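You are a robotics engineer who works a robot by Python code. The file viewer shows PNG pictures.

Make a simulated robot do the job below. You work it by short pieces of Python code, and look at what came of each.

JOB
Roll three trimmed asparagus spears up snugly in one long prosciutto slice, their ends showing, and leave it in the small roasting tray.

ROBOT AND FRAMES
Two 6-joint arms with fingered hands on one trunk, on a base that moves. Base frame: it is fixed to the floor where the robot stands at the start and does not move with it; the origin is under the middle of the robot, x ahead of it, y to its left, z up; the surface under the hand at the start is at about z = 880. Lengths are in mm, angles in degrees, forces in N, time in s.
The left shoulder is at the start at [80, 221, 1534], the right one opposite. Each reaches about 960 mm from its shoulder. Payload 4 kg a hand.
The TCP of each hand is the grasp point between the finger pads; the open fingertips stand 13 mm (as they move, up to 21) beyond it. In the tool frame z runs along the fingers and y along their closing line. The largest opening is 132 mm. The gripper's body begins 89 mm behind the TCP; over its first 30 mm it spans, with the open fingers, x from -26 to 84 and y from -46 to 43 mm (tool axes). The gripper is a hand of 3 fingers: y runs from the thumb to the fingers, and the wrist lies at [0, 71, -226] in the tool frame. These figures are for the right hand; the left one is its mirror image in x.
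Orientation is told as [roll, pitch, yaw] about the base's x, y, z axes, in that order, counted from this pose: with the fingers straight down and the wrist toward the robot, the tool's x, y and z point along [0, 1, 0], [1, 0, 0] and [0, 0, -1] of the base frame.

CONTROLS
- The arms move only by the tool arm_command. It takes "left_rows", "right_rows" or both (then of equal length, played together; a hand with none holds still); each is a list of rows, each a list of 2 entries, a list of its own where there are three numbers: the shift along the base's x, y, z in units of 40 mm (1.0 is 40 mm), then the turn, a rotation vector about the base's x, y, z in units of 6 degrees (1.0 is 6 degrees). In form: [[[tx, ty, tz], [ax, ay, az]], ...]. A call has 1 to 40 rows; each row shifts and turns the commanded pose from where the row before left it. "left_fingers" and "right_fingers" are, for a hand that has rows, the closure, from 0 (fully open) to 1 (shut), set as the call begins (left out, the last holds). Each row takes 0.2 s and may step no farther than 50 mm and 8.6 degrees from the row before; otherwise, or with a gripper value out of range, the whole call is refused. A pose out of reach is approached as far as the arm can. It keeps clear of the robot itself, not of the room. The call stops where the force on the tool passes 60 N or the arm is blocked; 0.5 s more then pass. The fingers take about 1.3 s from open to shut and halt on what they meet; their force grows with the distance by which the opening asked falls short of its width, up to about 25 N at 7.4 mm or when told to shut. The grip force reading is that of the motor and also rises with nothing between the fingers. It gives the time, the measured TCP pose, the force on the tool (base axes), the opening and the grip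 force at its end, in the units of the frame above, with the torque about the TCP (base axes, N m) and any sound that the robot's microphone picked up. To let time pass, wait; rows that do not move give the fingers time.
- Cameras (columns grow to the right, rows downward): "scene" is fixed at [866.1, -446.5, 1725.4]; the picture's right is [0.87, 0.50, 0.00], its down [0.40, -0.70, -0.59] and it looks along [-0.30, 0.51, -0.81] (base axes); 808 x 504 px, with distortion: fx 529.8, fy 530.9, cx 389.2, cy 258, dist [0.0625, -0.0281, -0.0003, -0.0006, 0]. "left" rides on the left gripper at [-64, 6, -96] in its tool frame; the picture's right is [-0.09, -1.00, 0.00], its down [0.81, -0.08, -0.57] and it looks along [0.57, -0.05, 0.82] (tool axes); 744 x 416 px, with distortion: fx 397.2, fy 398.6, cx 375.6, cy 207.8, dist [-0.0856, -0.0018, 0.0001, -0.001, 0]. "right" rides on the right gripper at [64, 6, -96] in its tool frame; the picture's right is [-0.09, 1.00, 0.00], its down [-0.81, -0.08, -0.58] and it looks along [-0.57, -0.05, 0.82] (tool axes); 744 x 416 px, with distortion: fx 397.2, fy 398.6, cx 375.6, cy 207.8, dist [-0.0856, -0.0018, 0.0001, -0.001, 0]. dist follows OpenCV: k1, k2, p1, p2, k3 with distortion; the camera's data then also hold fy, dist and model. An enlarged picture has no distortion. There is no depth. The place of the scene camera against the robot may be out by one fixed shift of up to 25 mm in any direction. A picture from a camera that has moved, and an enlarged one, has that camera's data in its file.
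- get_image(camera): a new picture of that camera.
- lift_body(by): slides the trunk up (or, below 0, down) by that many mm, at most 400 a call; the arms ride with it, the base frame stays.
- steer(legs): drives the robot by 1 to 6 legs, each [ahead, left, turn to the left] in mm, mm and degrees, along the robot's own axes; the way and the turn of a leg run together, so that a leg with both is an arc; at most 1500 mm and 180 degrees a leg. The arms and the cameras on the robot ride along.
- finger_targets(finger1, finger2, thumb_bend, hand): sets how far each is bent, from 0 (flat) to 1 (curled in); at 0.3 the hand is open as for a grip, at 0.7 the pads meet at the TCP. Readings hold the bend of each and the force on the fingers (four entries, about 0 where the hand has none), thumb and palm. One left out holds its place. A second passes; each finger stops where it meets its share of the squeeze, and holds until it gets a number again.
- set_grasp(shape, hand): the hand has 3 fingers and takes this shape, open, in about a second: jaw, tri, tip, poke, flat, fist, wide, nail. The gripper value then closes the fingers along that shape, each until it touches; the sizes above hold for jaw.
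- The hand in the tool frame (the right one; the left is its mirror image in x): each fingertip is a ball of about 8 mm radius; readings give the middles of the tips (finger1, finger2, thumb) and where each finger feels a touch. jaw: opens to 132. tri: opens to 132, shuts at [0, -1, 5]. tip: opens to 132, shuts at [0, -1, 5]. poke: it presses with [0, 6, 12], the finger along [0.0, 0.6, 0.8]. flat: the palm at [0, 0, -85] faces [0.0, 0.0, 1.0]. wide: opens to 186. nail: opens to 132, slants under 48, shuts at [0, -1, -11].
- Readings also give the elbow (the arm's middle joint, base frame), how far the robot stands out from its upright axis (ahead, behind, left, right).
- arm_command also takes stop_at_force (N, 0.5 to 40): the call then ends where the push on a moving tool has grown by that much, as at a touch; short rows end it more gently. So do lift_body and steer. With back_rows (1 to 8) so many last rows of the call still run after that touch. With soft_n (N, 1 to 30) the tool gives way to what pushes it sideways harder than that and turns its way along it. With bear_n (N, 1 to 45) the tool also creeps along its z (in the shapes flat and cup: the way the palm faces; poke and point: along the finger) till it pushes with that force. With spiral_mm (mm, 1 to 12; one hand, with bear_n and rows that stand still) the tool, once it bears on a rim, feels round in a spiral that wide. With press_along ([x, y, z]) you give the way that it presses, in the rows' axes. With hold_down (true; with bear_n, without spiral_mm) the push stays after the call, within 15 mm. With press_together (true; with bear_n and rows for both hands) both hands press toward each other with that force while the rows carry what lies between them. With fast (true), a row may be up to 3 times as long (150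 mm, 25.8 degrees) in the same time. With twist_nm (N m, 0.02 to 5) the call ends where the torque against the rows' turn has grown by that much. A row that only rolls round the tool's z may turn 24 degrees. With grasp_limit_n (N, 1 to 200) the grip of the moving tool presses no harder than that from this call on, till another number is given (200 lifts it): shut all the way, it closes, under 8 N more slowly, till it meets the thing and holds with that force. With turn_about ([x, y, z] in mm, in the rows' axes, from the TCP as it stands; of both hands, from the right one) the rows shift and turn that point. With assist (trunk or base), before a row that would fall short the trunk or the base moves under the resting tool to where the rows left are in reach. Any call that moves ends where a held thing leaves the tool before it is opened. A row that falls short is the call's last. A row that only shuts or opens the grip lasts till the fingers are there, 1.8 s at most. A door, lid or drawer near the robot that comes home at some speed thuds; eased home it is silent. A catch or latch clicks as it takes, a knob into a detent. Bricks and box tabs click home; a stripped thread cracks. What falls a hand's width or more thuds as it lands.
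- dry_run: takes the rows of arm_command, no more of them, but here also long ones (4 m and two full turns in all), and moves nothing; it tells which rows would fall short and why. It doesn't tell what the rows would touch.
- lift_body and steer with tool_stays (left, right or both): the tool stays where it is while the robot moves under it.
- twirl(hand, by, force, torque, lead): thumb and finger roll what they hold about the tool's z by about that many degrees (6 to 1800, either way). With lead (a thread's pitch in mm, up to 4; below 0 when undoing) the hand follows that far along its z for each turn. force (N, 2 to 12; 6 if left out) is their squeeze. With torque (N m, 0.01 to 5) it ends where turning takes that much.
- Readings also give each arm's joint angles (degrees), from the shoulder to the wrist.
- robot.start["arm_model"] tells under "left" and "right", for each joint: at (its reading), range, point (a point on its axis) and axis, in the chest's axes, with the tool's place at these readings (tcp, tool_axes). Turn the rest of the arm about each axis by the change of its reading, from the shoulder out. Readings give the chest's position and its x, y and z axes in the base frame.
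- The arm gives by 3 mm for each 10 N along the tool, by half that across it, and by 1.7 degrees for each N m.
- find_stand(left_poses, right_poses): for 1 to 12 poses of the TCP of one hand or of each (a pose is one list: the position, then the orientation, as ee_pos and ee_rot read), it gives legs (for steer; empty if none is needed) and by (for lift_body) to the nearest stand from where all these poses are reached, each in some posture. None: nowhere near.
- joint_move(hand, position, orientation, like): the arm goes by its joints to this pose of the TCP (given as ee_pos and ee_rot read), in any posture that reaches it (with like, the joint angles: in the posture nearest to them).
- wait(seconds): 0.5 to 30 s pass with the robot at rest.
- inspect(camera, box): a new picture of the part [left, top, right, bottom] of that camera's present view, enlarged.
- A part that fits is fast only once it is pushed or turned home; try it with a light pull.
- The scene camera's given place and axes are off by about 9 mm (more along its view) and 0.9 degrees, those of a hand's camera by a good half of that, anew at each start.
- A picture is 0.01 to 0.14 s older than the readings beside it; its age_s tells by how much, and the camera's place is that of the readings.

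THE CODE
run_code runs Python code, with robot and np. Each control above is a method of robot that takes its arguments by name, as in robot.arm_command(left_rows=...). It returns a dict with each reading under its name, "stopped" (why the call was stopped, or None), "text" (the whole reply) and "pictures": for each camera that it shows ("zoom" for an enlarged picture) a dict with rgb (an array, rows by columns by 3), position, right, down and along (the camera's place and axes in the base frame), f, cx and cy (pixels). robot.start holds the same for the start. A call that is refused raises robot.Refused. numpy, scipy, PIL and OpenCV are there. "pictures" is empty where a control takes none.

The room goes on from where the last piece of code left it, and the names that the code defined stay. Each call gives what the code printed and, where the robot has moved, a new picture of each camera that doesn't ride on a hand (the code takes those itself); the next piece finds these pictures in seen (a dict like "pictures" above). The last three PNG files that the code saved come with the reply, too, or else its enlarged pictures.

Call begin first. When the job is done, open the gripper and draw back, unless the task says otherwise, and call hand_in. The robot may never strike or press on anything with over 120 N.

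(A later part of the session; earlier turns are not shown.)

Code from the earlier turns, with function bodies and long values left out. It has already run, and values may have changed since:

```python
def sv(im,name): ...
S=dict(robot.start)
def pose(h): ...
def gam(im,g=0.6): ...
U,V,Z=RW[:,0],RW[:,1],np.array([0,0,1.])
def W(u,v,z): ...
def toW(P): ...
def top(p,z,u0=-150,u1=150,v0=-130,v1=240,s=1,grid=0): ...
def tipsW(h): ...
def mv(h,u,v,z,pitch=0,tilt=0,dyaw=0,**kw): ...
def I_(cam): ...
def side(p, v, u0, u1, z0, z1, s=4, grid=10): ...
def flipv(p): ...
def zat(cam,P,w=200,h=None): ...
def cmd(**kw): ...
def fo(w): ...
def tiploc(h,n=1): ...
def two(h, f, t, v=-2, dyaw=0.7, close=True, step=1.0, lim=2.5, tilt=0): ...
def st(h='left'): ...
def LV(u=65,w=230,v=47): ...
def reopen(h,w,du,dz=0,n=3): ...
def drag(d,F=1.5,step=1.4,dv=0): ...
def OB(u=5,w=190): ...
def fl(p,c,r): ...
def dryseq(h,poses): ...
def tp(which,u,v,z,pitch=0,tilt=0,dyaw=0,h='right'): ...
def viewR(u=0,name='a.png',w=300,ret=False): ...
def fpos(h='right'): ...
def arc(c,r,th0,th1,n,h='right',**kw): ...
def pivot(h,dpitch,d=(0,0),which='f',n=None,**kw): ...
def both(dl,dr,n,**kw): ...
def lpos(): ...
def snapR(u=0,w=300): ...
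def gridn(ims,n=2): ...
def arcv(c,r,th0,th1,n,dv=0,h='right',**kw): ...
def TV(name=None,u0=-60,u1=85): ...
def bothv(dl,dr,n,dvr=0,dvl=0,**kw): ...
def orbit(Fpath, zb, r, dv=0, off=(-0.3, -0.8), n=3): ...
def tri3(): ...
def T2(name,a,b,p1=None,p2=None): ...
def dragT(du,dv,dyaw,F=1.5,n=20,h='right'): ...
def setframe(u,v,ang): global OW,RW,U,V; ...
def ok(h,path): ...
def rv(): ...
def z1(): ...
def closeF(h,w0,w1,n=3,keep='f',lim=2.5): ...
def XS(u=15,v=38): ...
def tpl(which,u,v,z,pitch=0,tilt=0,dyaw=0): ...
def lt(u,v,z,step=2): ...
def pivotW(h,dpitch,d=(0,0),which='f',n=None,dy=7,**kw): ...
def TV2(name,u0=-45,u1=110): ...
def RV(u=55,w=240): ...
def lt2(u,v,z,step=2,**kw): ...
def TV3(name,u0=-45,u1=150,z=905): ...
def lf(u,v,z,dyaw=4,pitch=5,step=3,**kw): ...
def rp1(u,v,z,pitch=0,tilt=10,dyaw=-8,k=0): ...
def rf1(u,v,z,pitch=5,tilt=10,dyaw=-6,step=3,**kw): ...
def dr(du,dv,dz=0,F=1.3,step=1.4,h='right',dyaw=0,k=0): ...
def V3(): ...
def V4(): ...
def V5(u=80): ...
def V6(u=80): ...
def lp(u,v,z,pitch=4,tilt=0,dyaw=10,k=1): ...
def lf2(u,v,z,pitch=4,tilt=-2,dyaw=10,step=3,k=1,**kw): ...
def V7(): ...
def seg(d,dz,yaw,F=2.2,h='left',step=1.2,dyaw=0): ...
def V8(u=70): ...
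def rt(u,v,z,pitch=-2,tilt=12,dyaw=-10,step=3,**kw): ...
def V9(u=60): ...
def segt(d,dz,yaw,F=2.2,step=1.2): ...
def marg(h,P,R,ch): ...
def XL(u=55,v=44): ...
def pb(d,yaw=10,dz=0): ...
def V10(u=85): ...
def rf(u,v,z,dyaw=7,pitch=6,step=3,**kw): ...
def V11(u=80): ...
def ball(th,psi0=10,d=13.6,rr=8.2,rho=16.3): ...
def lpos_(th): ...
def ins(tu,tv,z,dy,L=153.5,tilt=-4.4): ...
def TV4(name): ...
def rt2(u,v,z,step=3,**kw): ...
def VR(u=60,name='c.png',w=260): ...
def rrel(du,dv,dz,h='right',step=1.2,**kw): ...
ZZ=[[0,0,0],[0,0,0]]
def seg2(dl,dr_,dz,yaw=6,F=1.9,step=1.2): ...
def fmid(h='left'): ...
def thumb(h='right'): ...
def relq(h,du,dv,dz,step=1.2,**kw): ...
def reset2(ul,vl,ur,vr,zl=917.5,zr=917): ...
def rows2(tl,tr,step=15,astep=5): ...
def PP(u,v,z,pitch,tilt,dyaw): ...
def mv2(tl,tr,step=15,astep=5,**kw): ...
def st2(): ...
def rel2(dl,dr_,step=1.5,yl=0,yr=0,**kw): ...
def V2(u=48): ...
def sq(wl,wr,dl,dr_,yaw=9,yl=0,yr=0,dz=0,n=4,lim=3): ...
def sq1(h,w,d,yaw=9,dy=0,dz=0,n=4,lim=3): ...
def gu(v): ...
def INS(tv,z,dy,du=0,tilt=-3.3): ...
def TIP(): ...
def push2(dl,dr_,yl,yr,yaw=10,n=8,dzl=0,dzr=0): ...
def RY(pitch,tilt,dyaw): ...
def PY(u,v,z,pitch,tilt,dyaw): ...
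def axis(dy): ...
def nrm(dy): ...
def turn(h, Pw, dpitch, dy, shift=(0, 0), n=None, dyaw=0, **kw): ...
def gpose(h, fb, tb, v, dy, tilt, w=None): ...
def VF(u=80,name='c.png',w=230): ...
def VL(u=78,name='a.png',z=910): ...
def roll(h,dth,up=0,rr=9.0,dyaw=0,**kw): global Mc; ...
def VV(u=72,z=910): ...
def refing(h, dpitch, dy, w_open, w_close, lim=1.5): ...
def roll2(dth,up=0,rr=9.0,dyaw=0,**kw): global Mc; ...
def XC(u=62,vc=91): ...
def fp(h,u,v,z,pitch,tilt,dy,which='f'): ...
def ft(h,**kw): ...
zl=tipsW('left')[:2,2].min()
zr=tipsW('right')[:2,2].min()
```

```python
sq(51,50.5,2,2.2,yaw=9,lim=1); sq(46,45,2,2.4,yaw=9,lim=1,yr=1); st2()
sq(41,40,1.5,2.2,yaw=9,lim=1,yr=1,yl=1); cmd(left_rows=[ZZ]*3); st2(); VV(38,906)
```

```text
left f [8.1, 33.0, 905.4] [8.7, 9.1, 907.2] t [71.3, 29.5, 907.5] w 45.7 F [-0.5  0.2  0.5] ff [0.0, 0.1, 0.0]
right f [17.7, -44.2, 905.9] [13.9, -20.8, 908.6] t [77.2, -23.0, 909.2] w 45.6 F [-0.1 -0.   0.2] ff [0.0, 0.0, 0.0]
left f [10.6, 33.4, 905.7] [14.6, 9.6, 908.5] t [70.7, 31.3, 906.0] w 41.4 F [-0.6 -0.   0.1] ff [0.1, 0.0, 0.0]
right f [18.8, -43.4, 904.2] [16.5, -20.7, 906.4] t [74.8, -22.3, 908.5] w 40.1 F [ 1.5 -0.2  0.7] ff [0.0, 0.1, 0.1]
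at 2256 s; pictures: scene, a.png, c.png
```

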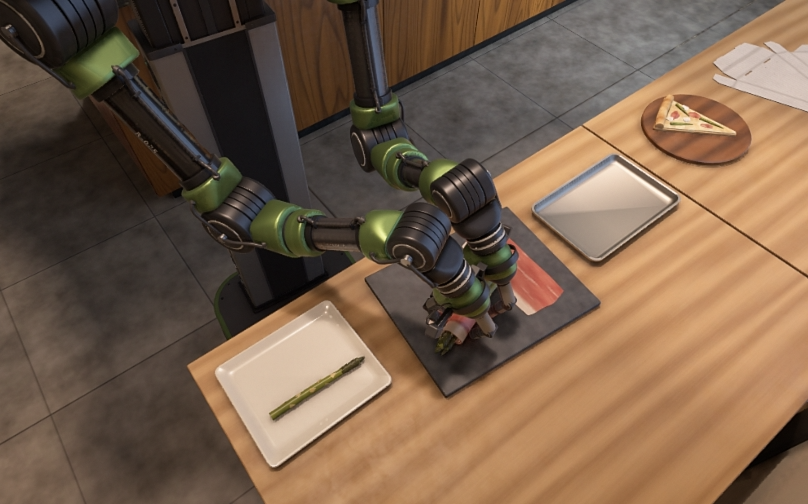

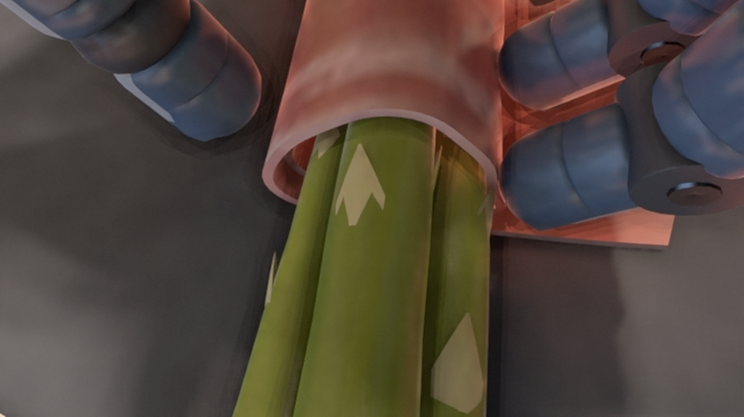

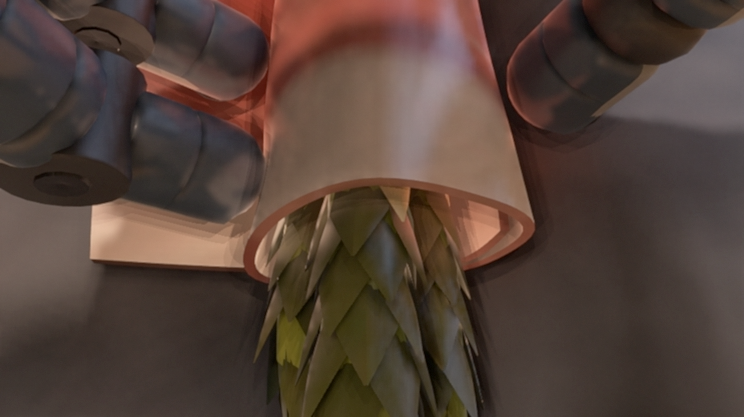

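```python
def tailpos():
    pl=I_('left'); pr=I_('right'); 
    a=top(pl,895.3,-30,30,15,55,s=6,grid=10); b=top(pr,895.3,-30,30,-70,-30,s=6,grid=10); sv(np.hstack([a,b]),'b.png')
push2(4,7,1.5,1.0,yaw=10,dzl=-0.6,dzr=0.3); VV(42,906); tailpos()
```

```text
left f [13.9, 31.2, 903.8] [19.2, 7.1, 907.8] t [74.7, 30.2, 905.1] w 41.0 F [-0.2  0.3  1.2] ff [0.0, 0.0, 0.0]
right f [27.9, -42.3, 905.9] [23.4, -18.8, 907.8] t [81.7, -19.4, 909.7] w 40.1 F [-0.4 -0.2 -0.6] ff [0.1, 0.0, 0.1]
at 2258 s; pictures: scene, a.png, c.png, b.png
```

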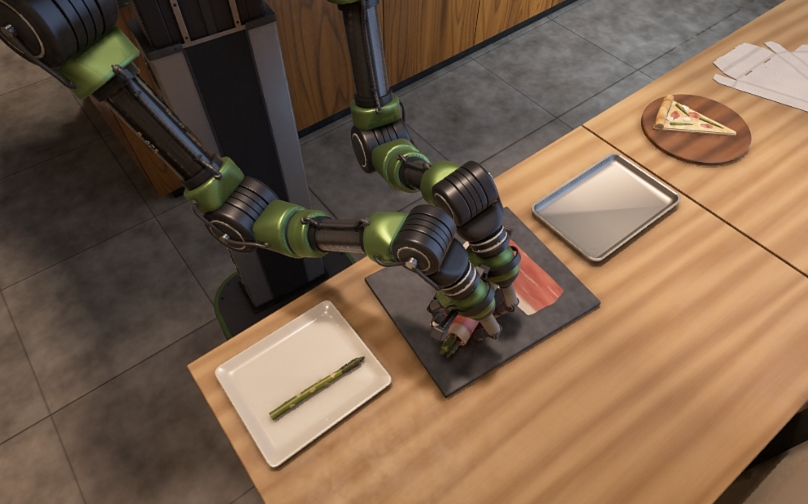

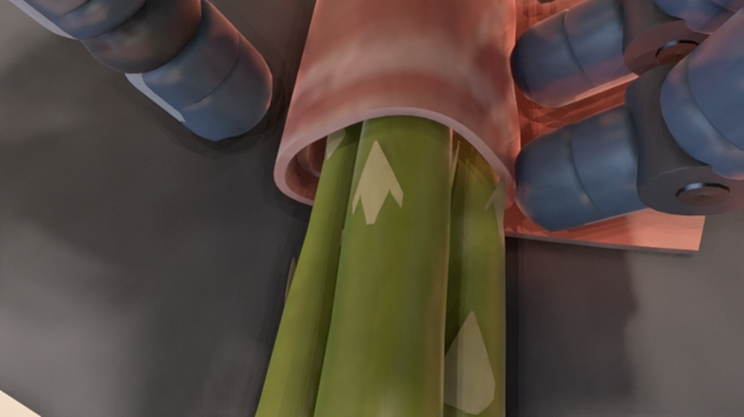

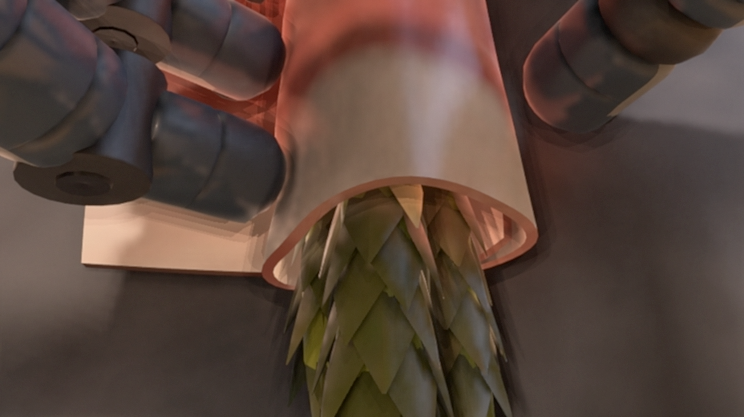

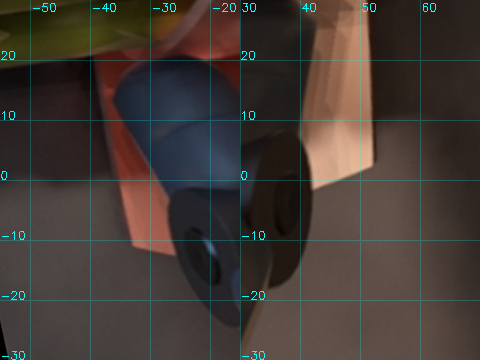

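```python
relq('right',-1.5,0,-1.8,0.9); push2(4,8,1.0,0.3,yaw=11,dzl=0.3,dzr=0,n=9); VV(48,906); tailpos()
```

```text
left f [16.4, 32.7, 903.0] [21.9, 8.6, 907.5] t [77.0, 32.6, 904.9] w 41.0 F [-0.   0.6  0.5] ff [0.0, 0.0, 0.0]
right f [35.7, -41.1, 903.3] [31.1, -17.6, 905.2] t [89.5, -17.9, 907.3] w 40.3 F [-0.3 -0.9  1.4] ff [0.1, 0.0, 0.0]
at 2263 s; pictures: scene, a.png, c.png, b.png
```

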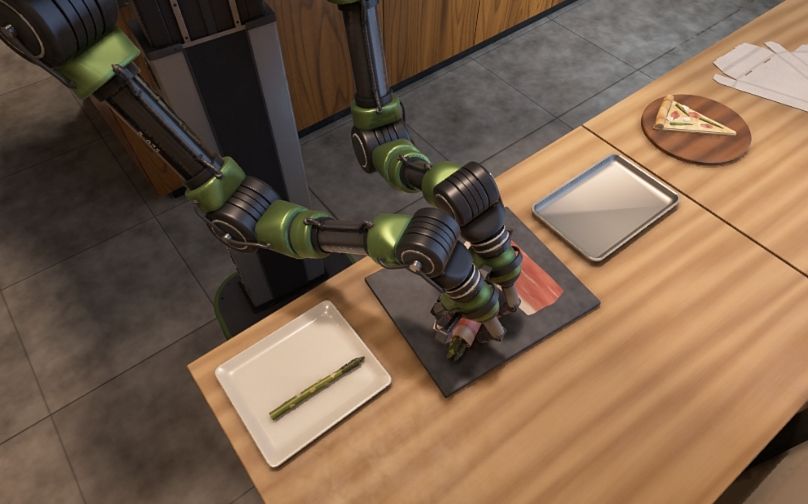

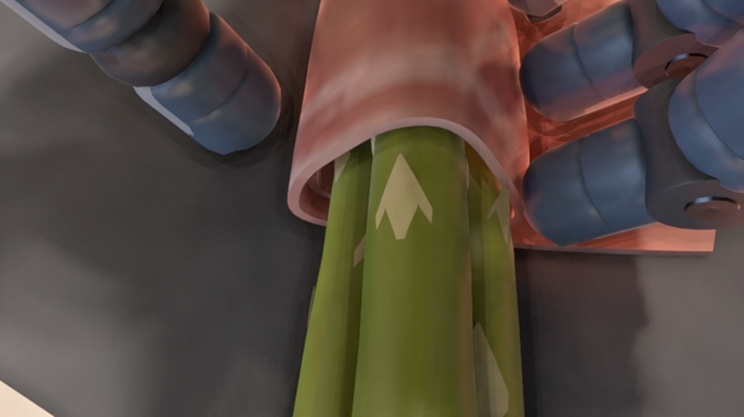

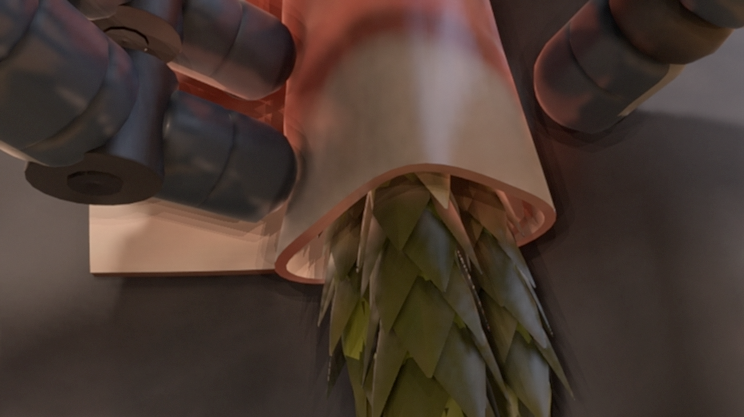

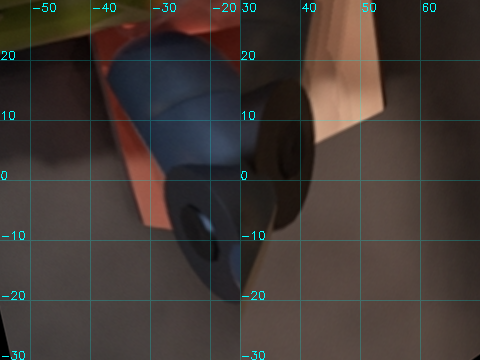

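```python
relq('left',0,0,1.2,0.6)
r=cmd(right_rows=[ZZ]*6,bear_n=2.2,press_along=[0,0,-1]); st2(); b=S['right_bend']; print(b)
ft('right',finger1=b[0]-0.04); print(tipsW('right').round(1)); VV(48,906); tailpos()
```

```text
left f [18.2, 33.4, 903.8] [23.3, 10.0, 907.5] t [78.3, 34.0, 904.9] w 42.1 F [ 0.  -0.6 -0.3] ff [0.1, 0.0, 0.0]
right f [34.1, -41.3, 901.6] [30.9, -18.5, 903.0] t [89.3, -18.8, 905.0] w 40.6 F [-0.6  0.4  3.3] ff [0.1, 0.0, 0.1]
[0.58, 0.57, 0.58]
right thumb [ 89.7 -18.8 905. ] fing [ 32.9 -29.9 902.2] w 44.7 gf 0.1 F [0.2 0.6 1.5] ff [0.0, 0.0, 0.0]
[0.57, 0.57, 0.58] [[11.6, 29.6, 4.8], [-11.4, 28.5, 6.1], [-0.4, -28.8, 3.5]]
[[ 34.6 -41.3 901.4]
 [ 31.3 -18.5 902.9]
 [ 89.7 -18.8 905. ]]
at 2266 s; pictures: scene, a.png, c.png, b.png
```

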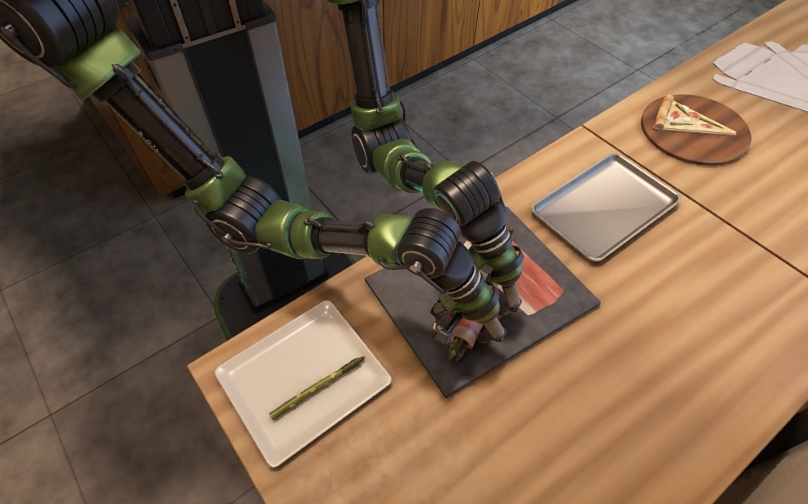

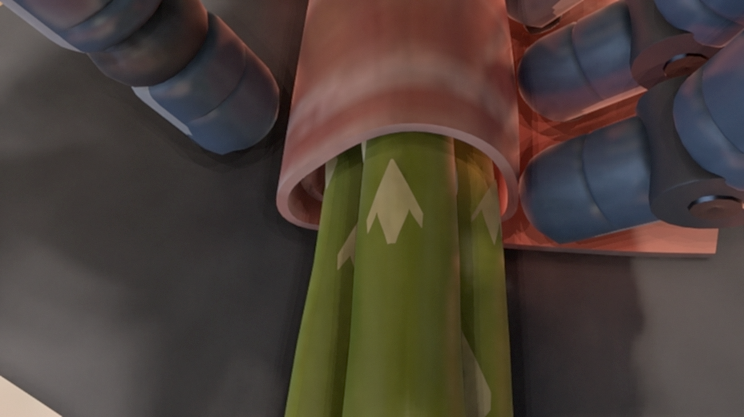

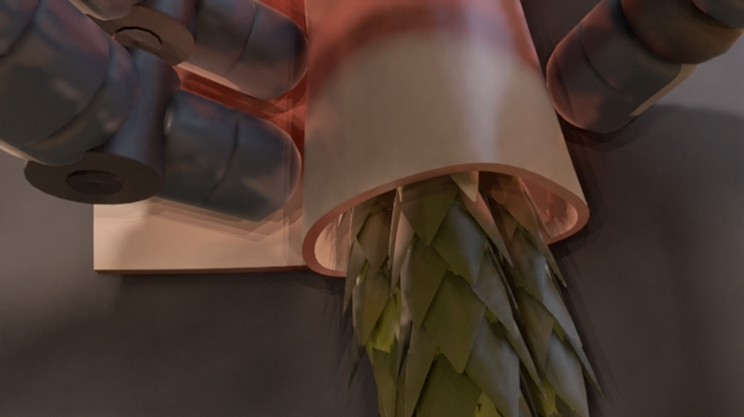

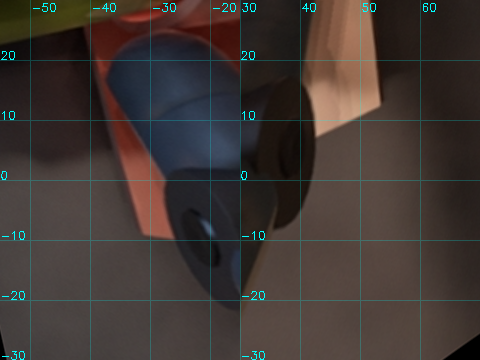

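```python
P,R=pose('right'); f1=tipsW('right')[0]
cmd(right_rows=[[[0,0,0.1/40],list(nrm(11)*5/4/6)]]*4,turn_about=list(W(*f1)-P),grasp_limit_n=8); st2(); print(S['right_bend'])
ft('right',finger1=0.53); print(tipsW('right').round(1)); VV(48,906); tailpos()
```

```text
left f [18.4, 33.3, 903.8] [23.5, 9.9, 907.5] t [78.5, 33.9, 904.7] w 42.1 F [ 0.2 -0.1 -0.1] ff [0.0, 0.0, 0.0]
right f [32.1, -41.3, 902.3] [31.5, -18.0, 905.7] t [89.9, -18.4, 906.9] w 48.0 F [0.3 0.1 1.1] ff [0.1, 0.1, 0.0]
[0.55, 0.57, 0.58]
right thumb [ 90.  -18.5 907.3] fing [ 31.7 -29.5 904. ] w 49.0 gf 0.0 F [1.1 0.4 1.5] ff [0.0, 0.1, 0.0]
[0.55, 0.57, 0.58] [[11.5, 32.7, 5.3], [-11.4, 28.5, 6.1], [-0.4, -28.8, 3.5]]
[[ 31.8 -41.  902. ]
 [ 31.7 -18.  906. ]
 [ 90.  -18.5 907.3]]
at 2268 s; pictures: scene, a.png, c.png, b.png
```

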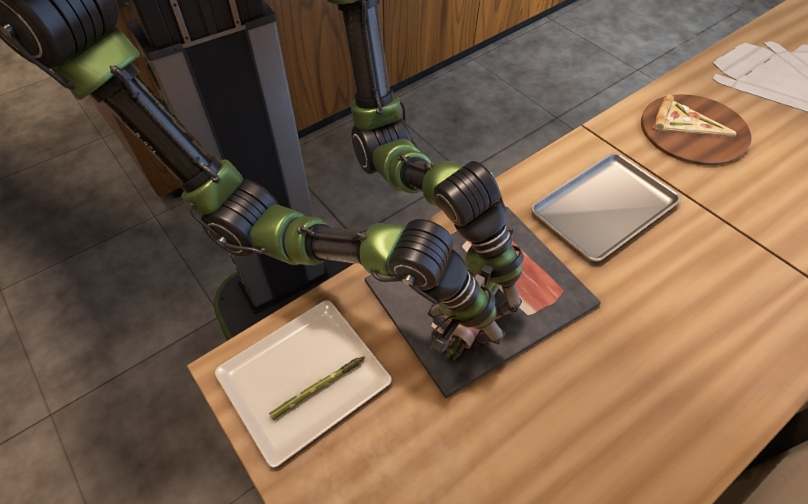

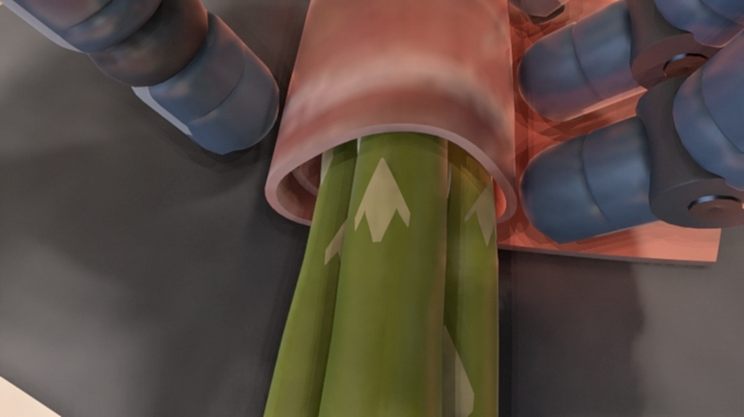

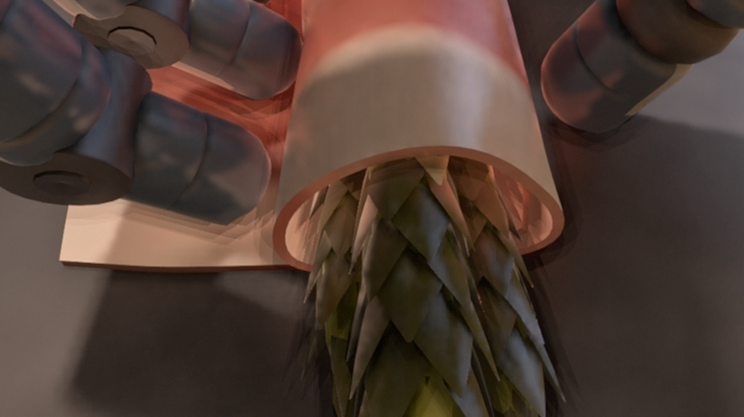

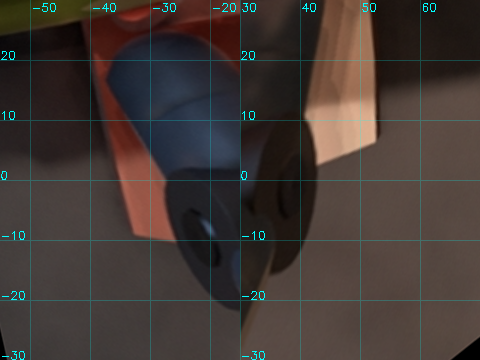

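```python
ft('right',finger1=0.48); cmd(right_rows=[ZZ]*5); st2(); print(S['right_bend']); VV(46,906); tailpos()
```

```text
right thumb [ 90.  -18.5 907.2] fing [ 28.2 -30.1 904.2] w 55.5 gf 0.1 F [1.4 0.1 2. ] ff [0.1, 0.0, 0.0]
[0.51, 0.57, 0.58] [[11.3, 39.9, 4.9], [-11.4, 28.5, 6.1], [-0.4, -28.8, 3.5]]
left f [18.4, 33.4, 903.9] [23.4, 10.0, 907.6] t [78.5, 34.0, 904.8] w 42.1 F [-1.2 -0.1 -0.9] ff [0.0, 0.0, 0.0]
right f [23.9, -43.4, 902.8] [31.6, -18.0, 906.0] t [89.9, -18.5, 907.2] w 56.2 F [1.3 1.6 2.5] ff [0.1, 0.0, 0.1]
[0.5, 0.57, 0.58]
at 2271 s; pictures: scene, a.png, c.png, b.png
```

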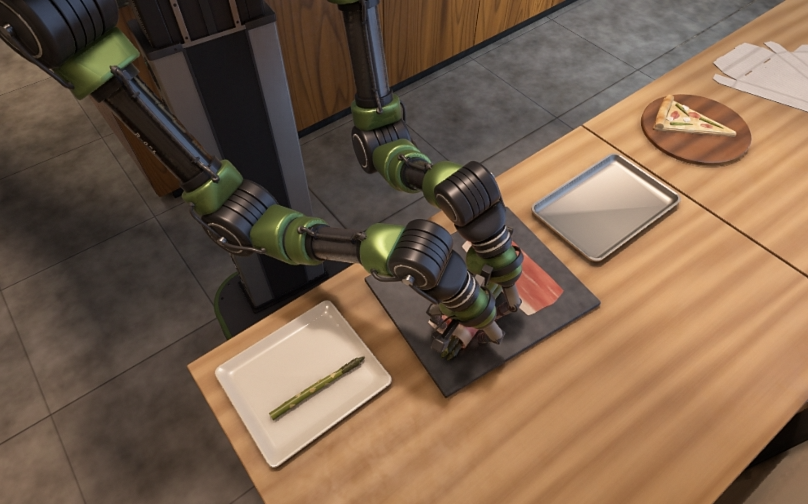

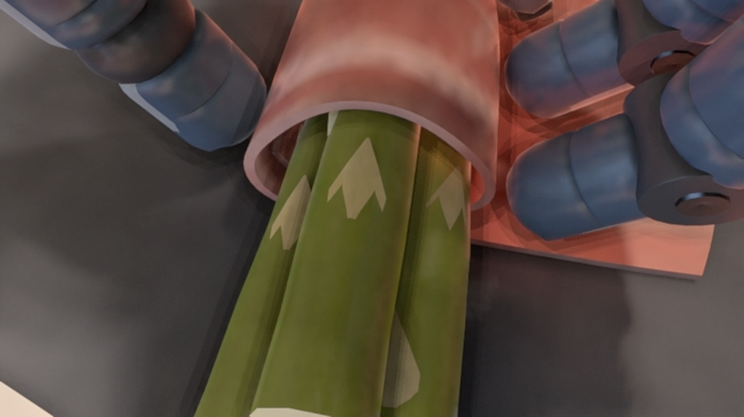

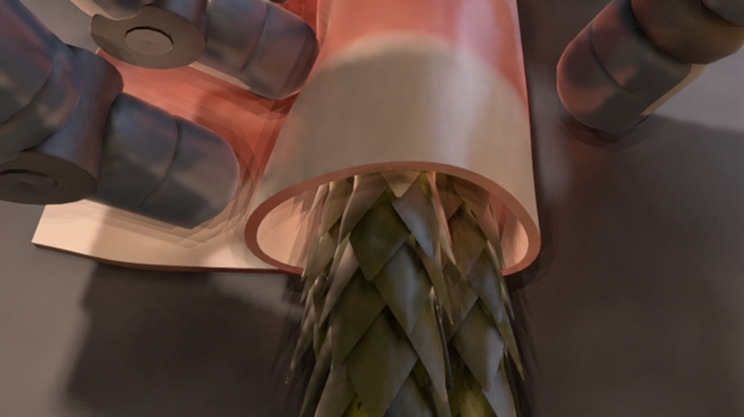

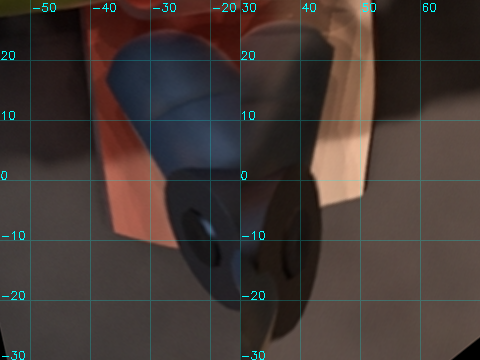

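```python
relq('right',0,0,3.2,0.8); st2()
P,R=pose('left'); f1=tipsW('left')[0]
cmd(left_rows=[[[0,0,0.05/40],list(-nrm(11)*11/8/6)]]*8,turn_about=list(W(*f1)-P),stop_at_force=3); st2()
P,R=pose('right'); f1=tipsW('right')[0]
a=dict(right_rows=[[[0,0,0.12/40],list(-nrm(11)*15/10/6)]]*10,turn_about=list(W(*f1)-P))
print(robot.dry_run(**a)['text'][:300])
```

```text
left f [18.4, 33.3, 903.8] [23.5, 9.9, 907.5] t [78.5, 33.9, 904.9] w 42.1 F [-0.7  0.3 -0.3] ff [0.0, 0.1, 0.0]
right f [20.3, -44.4, 904.6] [30.8, -18.3, 908.6] t [89.2, -18.8, 909.9] w 59.4 F [-1.  -0.7  0.4] ff [0.0, 0.0, 0.0]
left f [18.8, 33.4, 905.6] [23.6, 11.1, 913.7] t [78.8, 34.5, 908.5] w 42.1 F [-1.2  0.6  1.2] ff [0.0, 0.1, 0.0]
right f [20.6, -44.5, 904.7] [31.0, -18.4, 908.7] t [89.4, -18.8, 910.0] w 59.4 F [-0.1  0.1  0.2] ff [0.0, 0.1, 0.1]
every row is in reach
right fingertips at the last pose, as now bent (base frame): [[716.0, -31.0, 906.0], [731.0, -7.0, 904.0], [789.0, -20.0, 907.0]]
at 2274 s; pictures: scene
```

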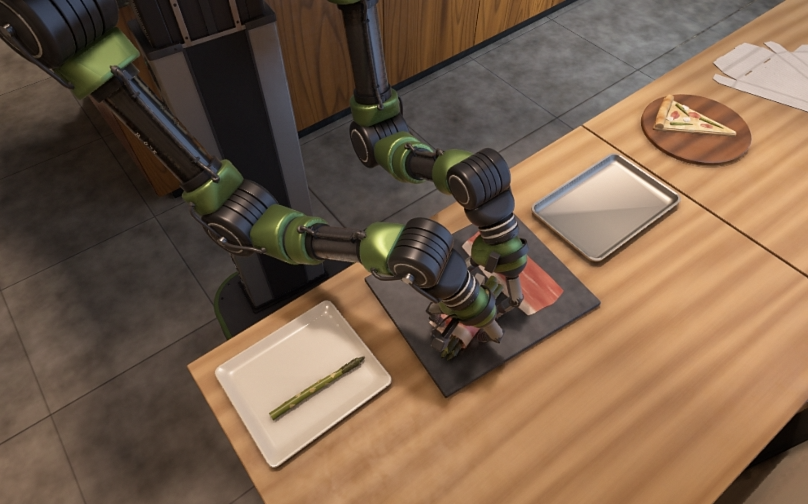

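```python
relq('left',0,0,-1.3,0.6)
cmd(**a,stop_at_force=4); st2()
r=cmd(right_rows=[ZZ]*8,bear_n=2.5,press_along=[0,0,-1]); st2(); VV(46,906)
ft('right',finger1=0.575); cmd(right_rows=[ZZ]*5); st2(); pr=zat('right',W(54,-44,906),440); sv(gam(flipv(pr),0.8),'b.png')
```

```text
left f [18.4, 33.4, 904.7] [23.2, 11.1, 912.9] t [78.4, 34.5, 907.8] w 42.1 F [0.1 0.2 0.3] ff [0.0, 0.0, 0.1]
right f [21.3, -44.7, 905.2] [31.5, -18.3, 903.0] t [89.8, -17.7, 907.2] w 59.4 F [-0.2 -0.   0.1] ff [0.0, 0.0, 0.0]
left f [18.3, 33.2, 904.7] [23.2, 10.9, 912.9] t [78.4, 34.2, 907.8] w 42.1 F [-0.4 -0.4  0.3] ff [0.1, 0.0, 0.0]
right f [21.1, -44.5, 904.1] [30.3, -17.6, 903.0] t [89.6, -17.4, 905.8] w 59.4 F [ 0.2 -1.4  2.6] ff [0.1, 0.0, 0.0]
right thumb [ 89.4 -17.3 905.7] fing [ 31.4 -29.3 903.8] w 46.2 gf 0.1 F [-0.6 -0.7  3. ] ff [0.0, 0.0, 0.1]
[0.56, 0.57, 0.58] [[11.4, 31.4, 4.4], [-12.0, 29.4, 4.8], [-0.4, -28.8, 3.5]]
left f [18.2, 33.3, 904.8] [23.0, 11.1, 913.0] t [78.2, 34.4, 907.9] w 42.1 F [-0.1 -0.1  0.6] ff [0.0, 0.1, 0.1]
right f [34.2, -41.3, 903.9] [30.1, -17.6, 902.9] t [89.4, -17.4, 905.7] w 45.6 F [-0.6 -0.9  1.8] ff [0.1, 0.0, 0.0]
at 2282 s; pictures: scene, a.png, c.png, b.png
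```

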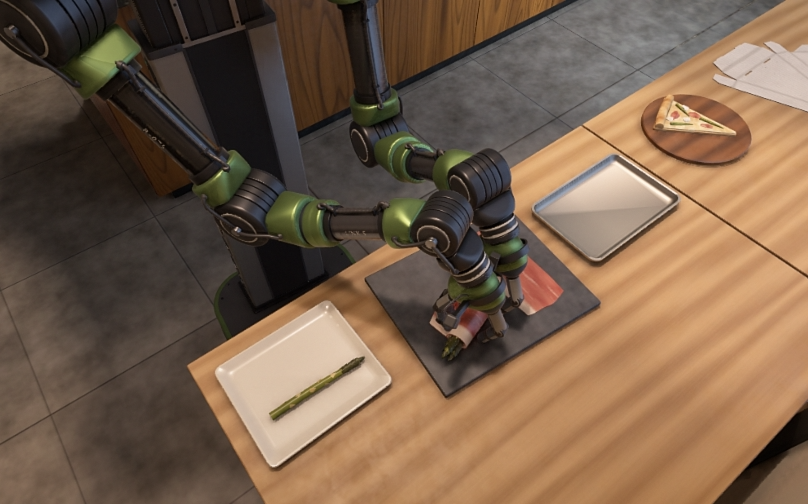

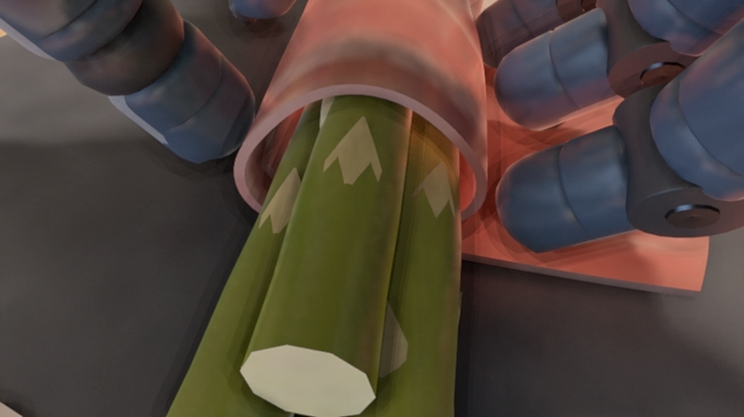

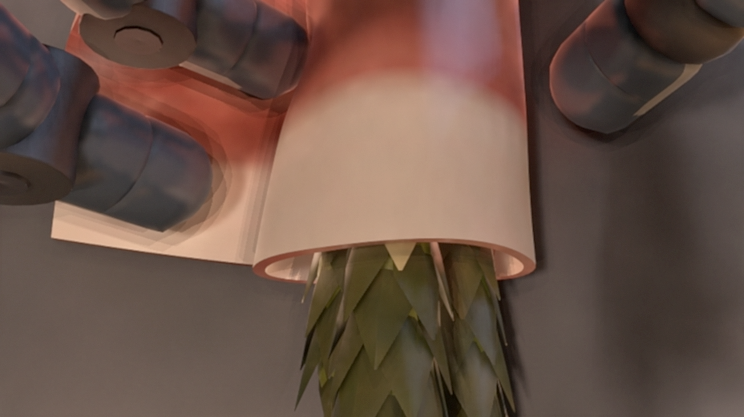

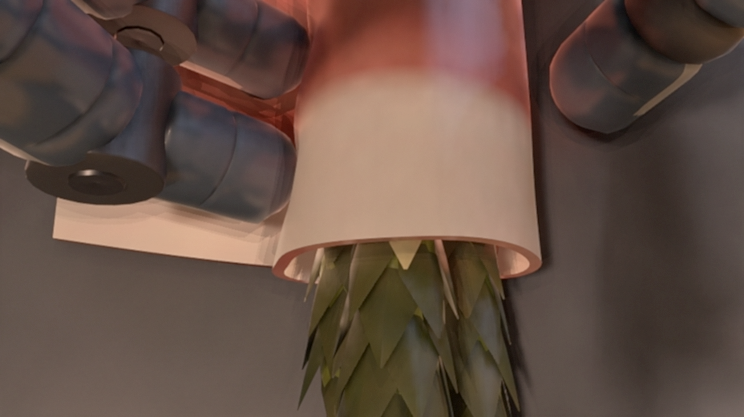

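```python
relq('left',3,0.5,0,0.8)
ft('right',finger1=0.60); ft('right',finger2=0.525); cmd(right_rows=[ZZ]*6); st2(); print(S['right_bend']); VV(48,906); tailpos()
```

```text
right thumb [ 89.5 -17.3 905.7] fing [ 34.7 -28.6 903.8] w 40.2 gf 0.1 F [ 0.  -1.1  2.6] ff [0.1, 0.0, 0.0]
[0.6, 0.57, 0.58] [[11.5, 24.8, 4.5], [-12.0, 29.4, 4.8], [-0.4, -28.8, 3.5]]
right thumb [ 89.8 -17.2 905.4] fing [ 33.  -28.8 903.7] w 40.2 gf 0.1 F [0.4 0.4 2. ] ff [0.1, 0.0, 0.1]
[0.6, 0.54, 0.58] [[11.5, 24.8, 4.5], [-12.0, 33.7, 4.5], [-0.4, -28.8, 3.5]]
left f [22.1, 33.9, 903.8] [26.9, 11.6, 912.0] t [82.1, 34.9, 906.9] w 42.1 F [0.4 1.  0.2] ff [0.1, 0.1, 0.0]
right f [39.7, -39.5, 904.4] [25.7, -18.0, 902.1] t [89.9, -17.3, 905.3] w 40.1 F [ 1.  -0.2  2.2] ff [0.0, 0.0, 0.0]
[0.6, 0.54, 0.58]
at 2286 s; pictures: scene, a.png, c.png, b.png
```

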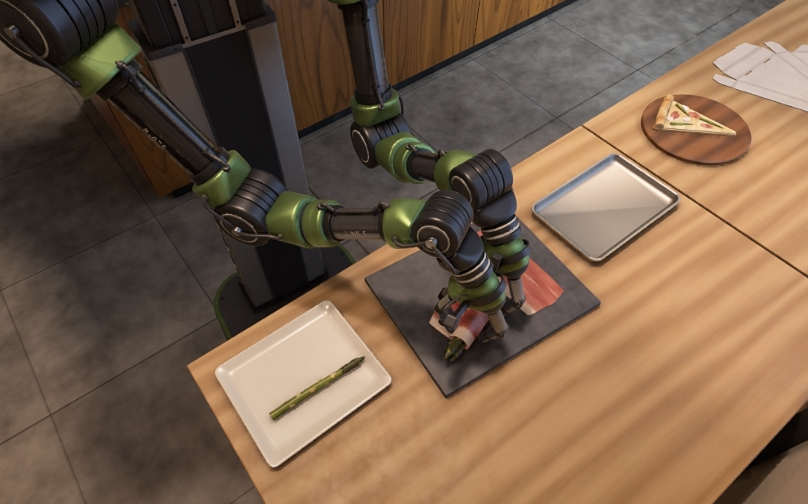

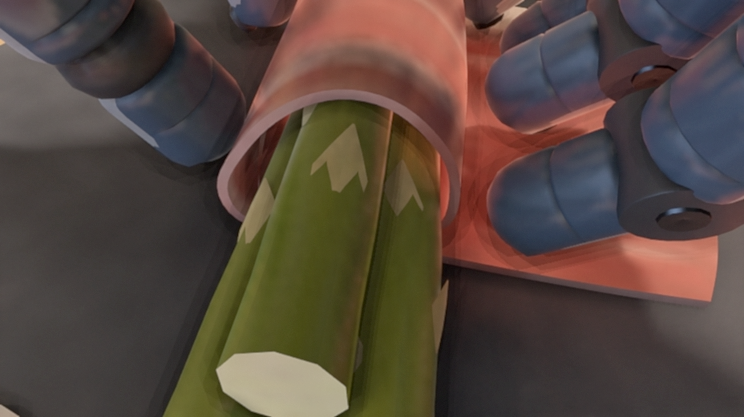

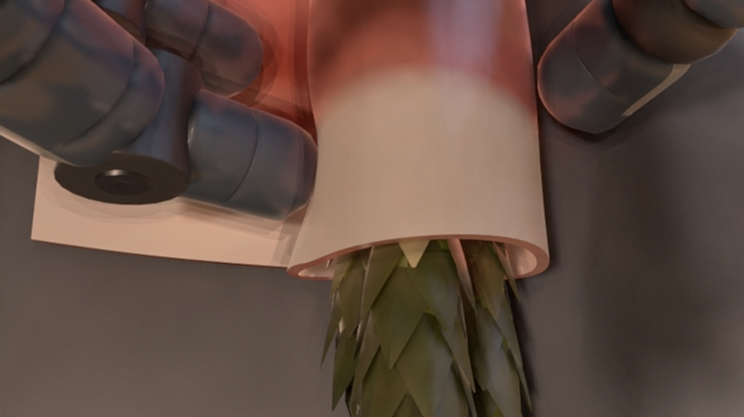

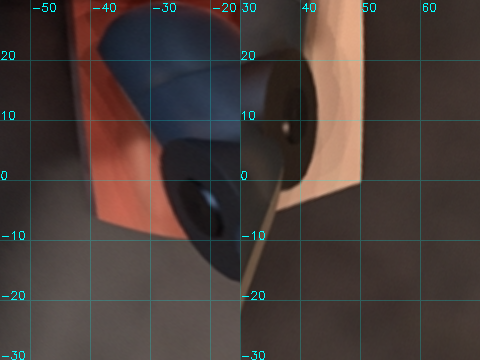

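```python
relq('right',0,0,2,1); 
cmd(left_rows=[[[0,0,0.5/40],[0,0,0]]]*4,right_rows=[[list(nrm(11)*0.4/40+Z*0.5/40),[0,0,0]]]*4,left_fingers=fo(58),right_fingers=fo(60),grasp_limit_n=2)
rel2((0,2,12),(0,-2,12),step=3); rel2((0,12,26),(0,-12,26),step=7)
mv2(PP(35,115,975,0,-25,8),PP(40,-120,975,0,22,2),step=15,left_fingers=0.0,right_fingers=0.0)
mv2(PP(32,160,930,0,-42,8),PP(45,-155,936,-6,40,-4),step=12)
def VE(u=50,uf=None,vl=45,vf=-50):
    uf=uf or u+10
    sv(XL(u,vl),'a.png'); TV3('b.png',z=908); pr=zat('right',W(uf,vf,908),190); sv(side(pr,vf,uf-42,uf+42,885,938,s=9,grid=5),'c.png')
VE(50)
```

```text
at 2296 s; pictures: scene, a.png, b.png, c.png
```

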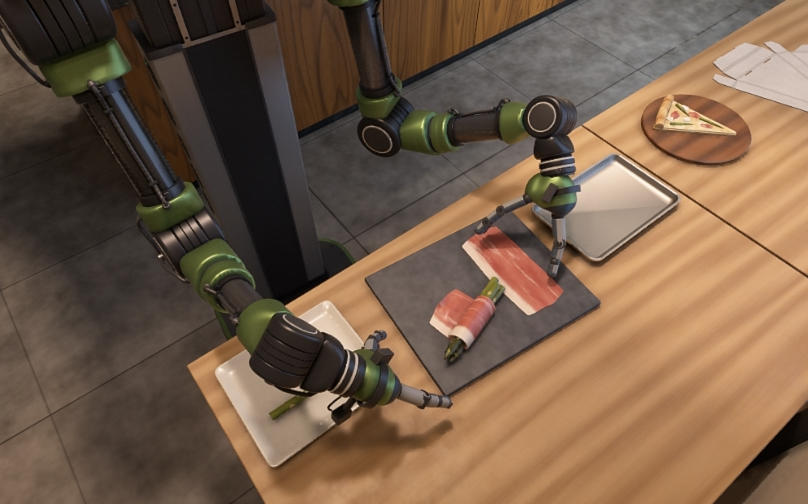

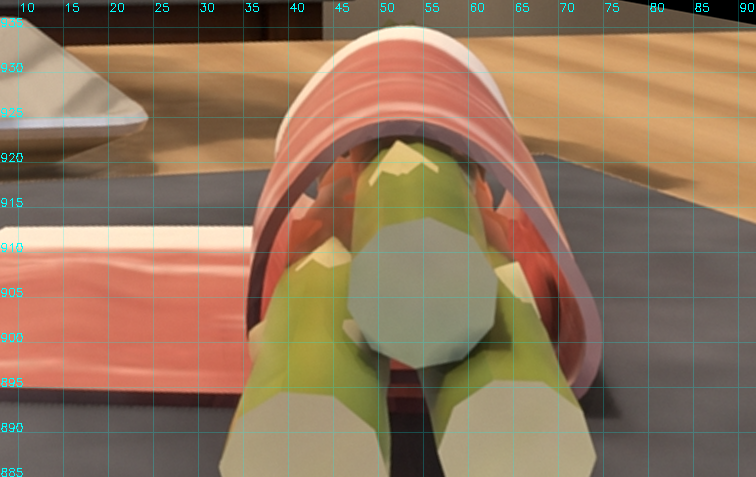

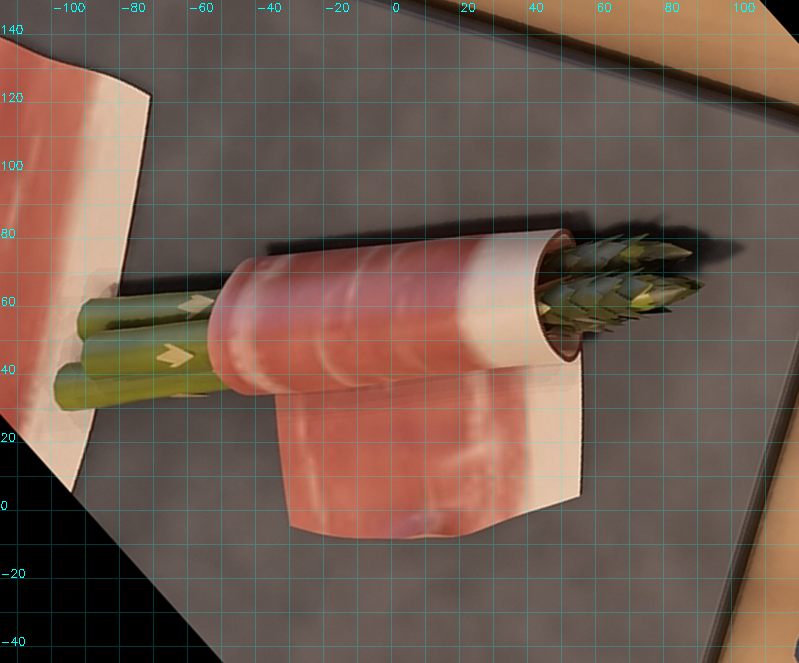

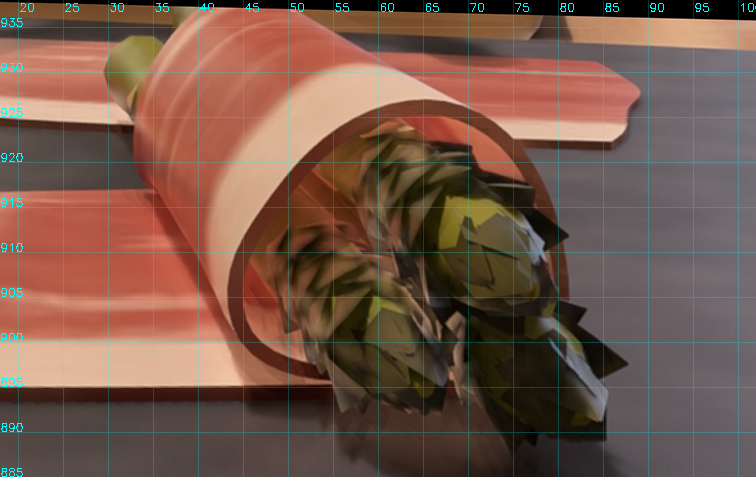

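```python
mv2(PP(40,115,975,0,-22,7),PP(45,-115,975,0,20,4),step=16,left_fingers=fo(41),right_fingers=fo(41),grasp_limit_n=2); cmd(left_rows=[ZZ]*3,right_rows=[ZZ]*3)
def setup1(FL,RL,FR,RR,vl=26,vr=-27,dy=6.5,w=41):
    # F*: u of the front spear, R*: u of the top spear at the two stations
    PL,RL_,p1=gpose('left',(FL-16,905.3),(RL+16.8,917.5),vl,dy,-4); PR,RR_,p2=gpose('right',(FR-15.5,905.5),(RR+16.3,917.2),vr,dy,6)
    print(toW(PL).round(1),round(p1,1),toW(PR).round(1),round(p2,1))
    mv2((PL+Z*48+V*16,RL_),(PR+Z*48-V*16,RR_),step=15); mv2((PL+Z*28,RL_),(PR+Z*28,RR_),step=5,stop_at_force=3); mv2((PL+Z*9,RL_),(PR+Z*9,RR_),step=3,stop_at_force=2.5)
    zl=tipsW('left')[:2,2].min(); zr=tipsW('right')[:2,2].min()
    rel2((0,0,904.8-zl),(0,0,904.8-zr),step=1.2,stop_at_force=2.5); st2()
setup1(47,56.3,53,63); VV(56,910)
```

```text
[ 50.4  26.1 915.8] -13.5 [ 56.8 -27.7 915.7] -14.9
left f [21.5, 34.1, 905.2] [22.8, 10.0, 907.2] t [78.8, 28.4, 920.2] w 41.5 F [0.9 0.5 0.2] ff [0.0, 0.1, 0.0]
right f [29.9, -42.5, 903.0] [26.7, -18.8, 905.3] t [85.4, -23.2, 919.9] w 40.8 F [-0.4 -0.3  1. ] ff [0.0, 0.0, 0.0]
at 2305 s; pictures: scene, a.png, c.png
```

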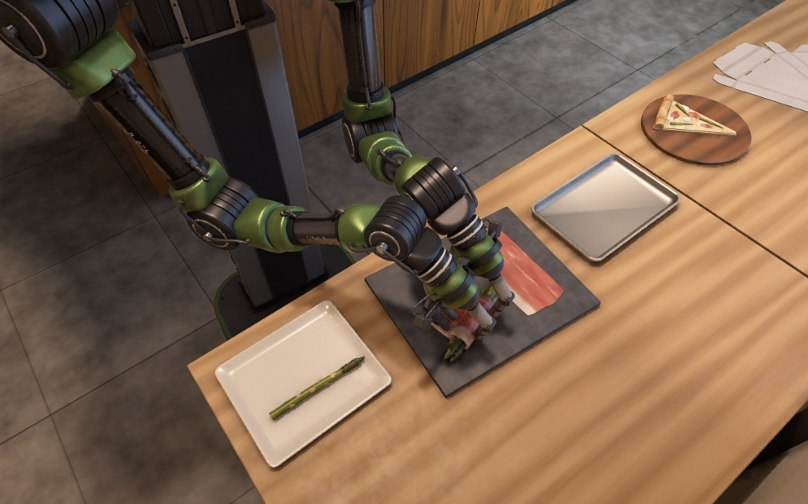

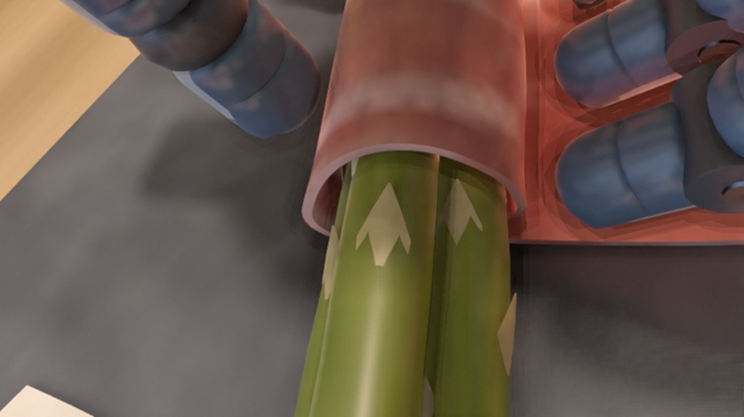

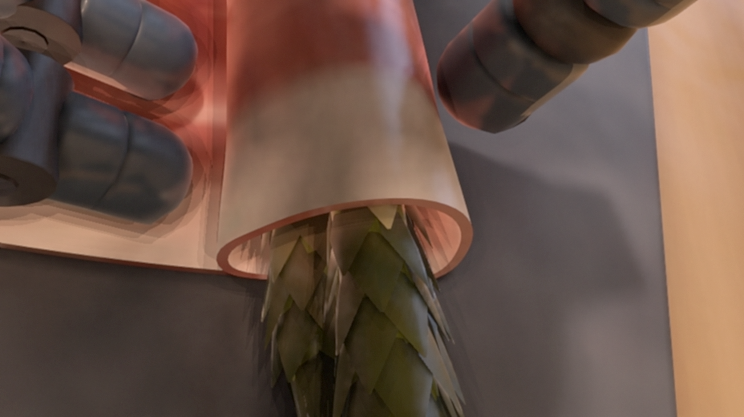

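```python
rel2((2.6,0.3,-1.8),(2.6,0.3,0.2),n=5,left_fingers=fo(28),right_fingers=fo(27.5),grasp_limit_n=1); cmd(left_rows=[ZZ]*2,right_rows=[ZZ]*2,grasp_limit_n=4); st2(); print(S['left_bend'],S['right_bend']); VV(54,910)
ft('left',thumb_bend=S['left_bend'][2]+0.045); ft('right',thumb_bend=S['right_bend'][2]+0.045); st2(); TV3('b.png',z=910); VV(52,910)
```

```text
left f [31.3, 34.9, 904.5] [33.3, 11.1, 907.0] t [72.8, 27.8, 915.5] w 27.1 F [ 0.4 -0.7  1.3] ff [0.0, 0.0, 0.1]
right f [40.9, -40.1, 904.9] [38.4, -17.1, 907.3] t [81.2, -23.2, 918.0] w 27.0 F [-0.   0.2  0.2] ff [0.1, 0.0, 0.1]
[0.62, 0.62, 0.62] [0.62, 0.62, 0.62]
left thumb [ 72.1  28.4 916.6] fing [ 31.8  23.6 907. ] w 27.9 gf 0.1 F [0.6 0.7 3.5] ff [0.0, 0.0, 0.1]
[0.62, 0.62, 0.65] [[-11.5, 22.0, 4.8], [11.8, 20.8, 4.4], [-0.1, -20.3, 4.8]]
right thumb [ 78.2 -24.6 917.2] fing [ 39.  -28.2 907.1] w 28.1 gf 0.0 F [ 0.6 -0.7  1.5] ff [0.0, 0.0, 0.1]
[0.61, 0.62, 0.65] [[11.6, 21.4, 4.9], [-12.3, 21.2, 4.4], [0.9, -19.3, 5.0]]
left f [30.0, 35.0, 906.1] [33.3, 12.1, 908.4] t [71.0, 28.2, 916.1] w 27.6 F [ 1.3 -0.3  4.6] ff [0.1, 0.0, 0.0]
right f [40.8, -39.9, 905.7] [37.3, -16.4, 908.5] t [78.2, -24.6, 917.2] w 28.1 F [ 0.6 -0.7  1.5] ff [0.0, 0.0, 0.1]
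at 2311 s; pictures: scene, b.png, a.png, c.png
```

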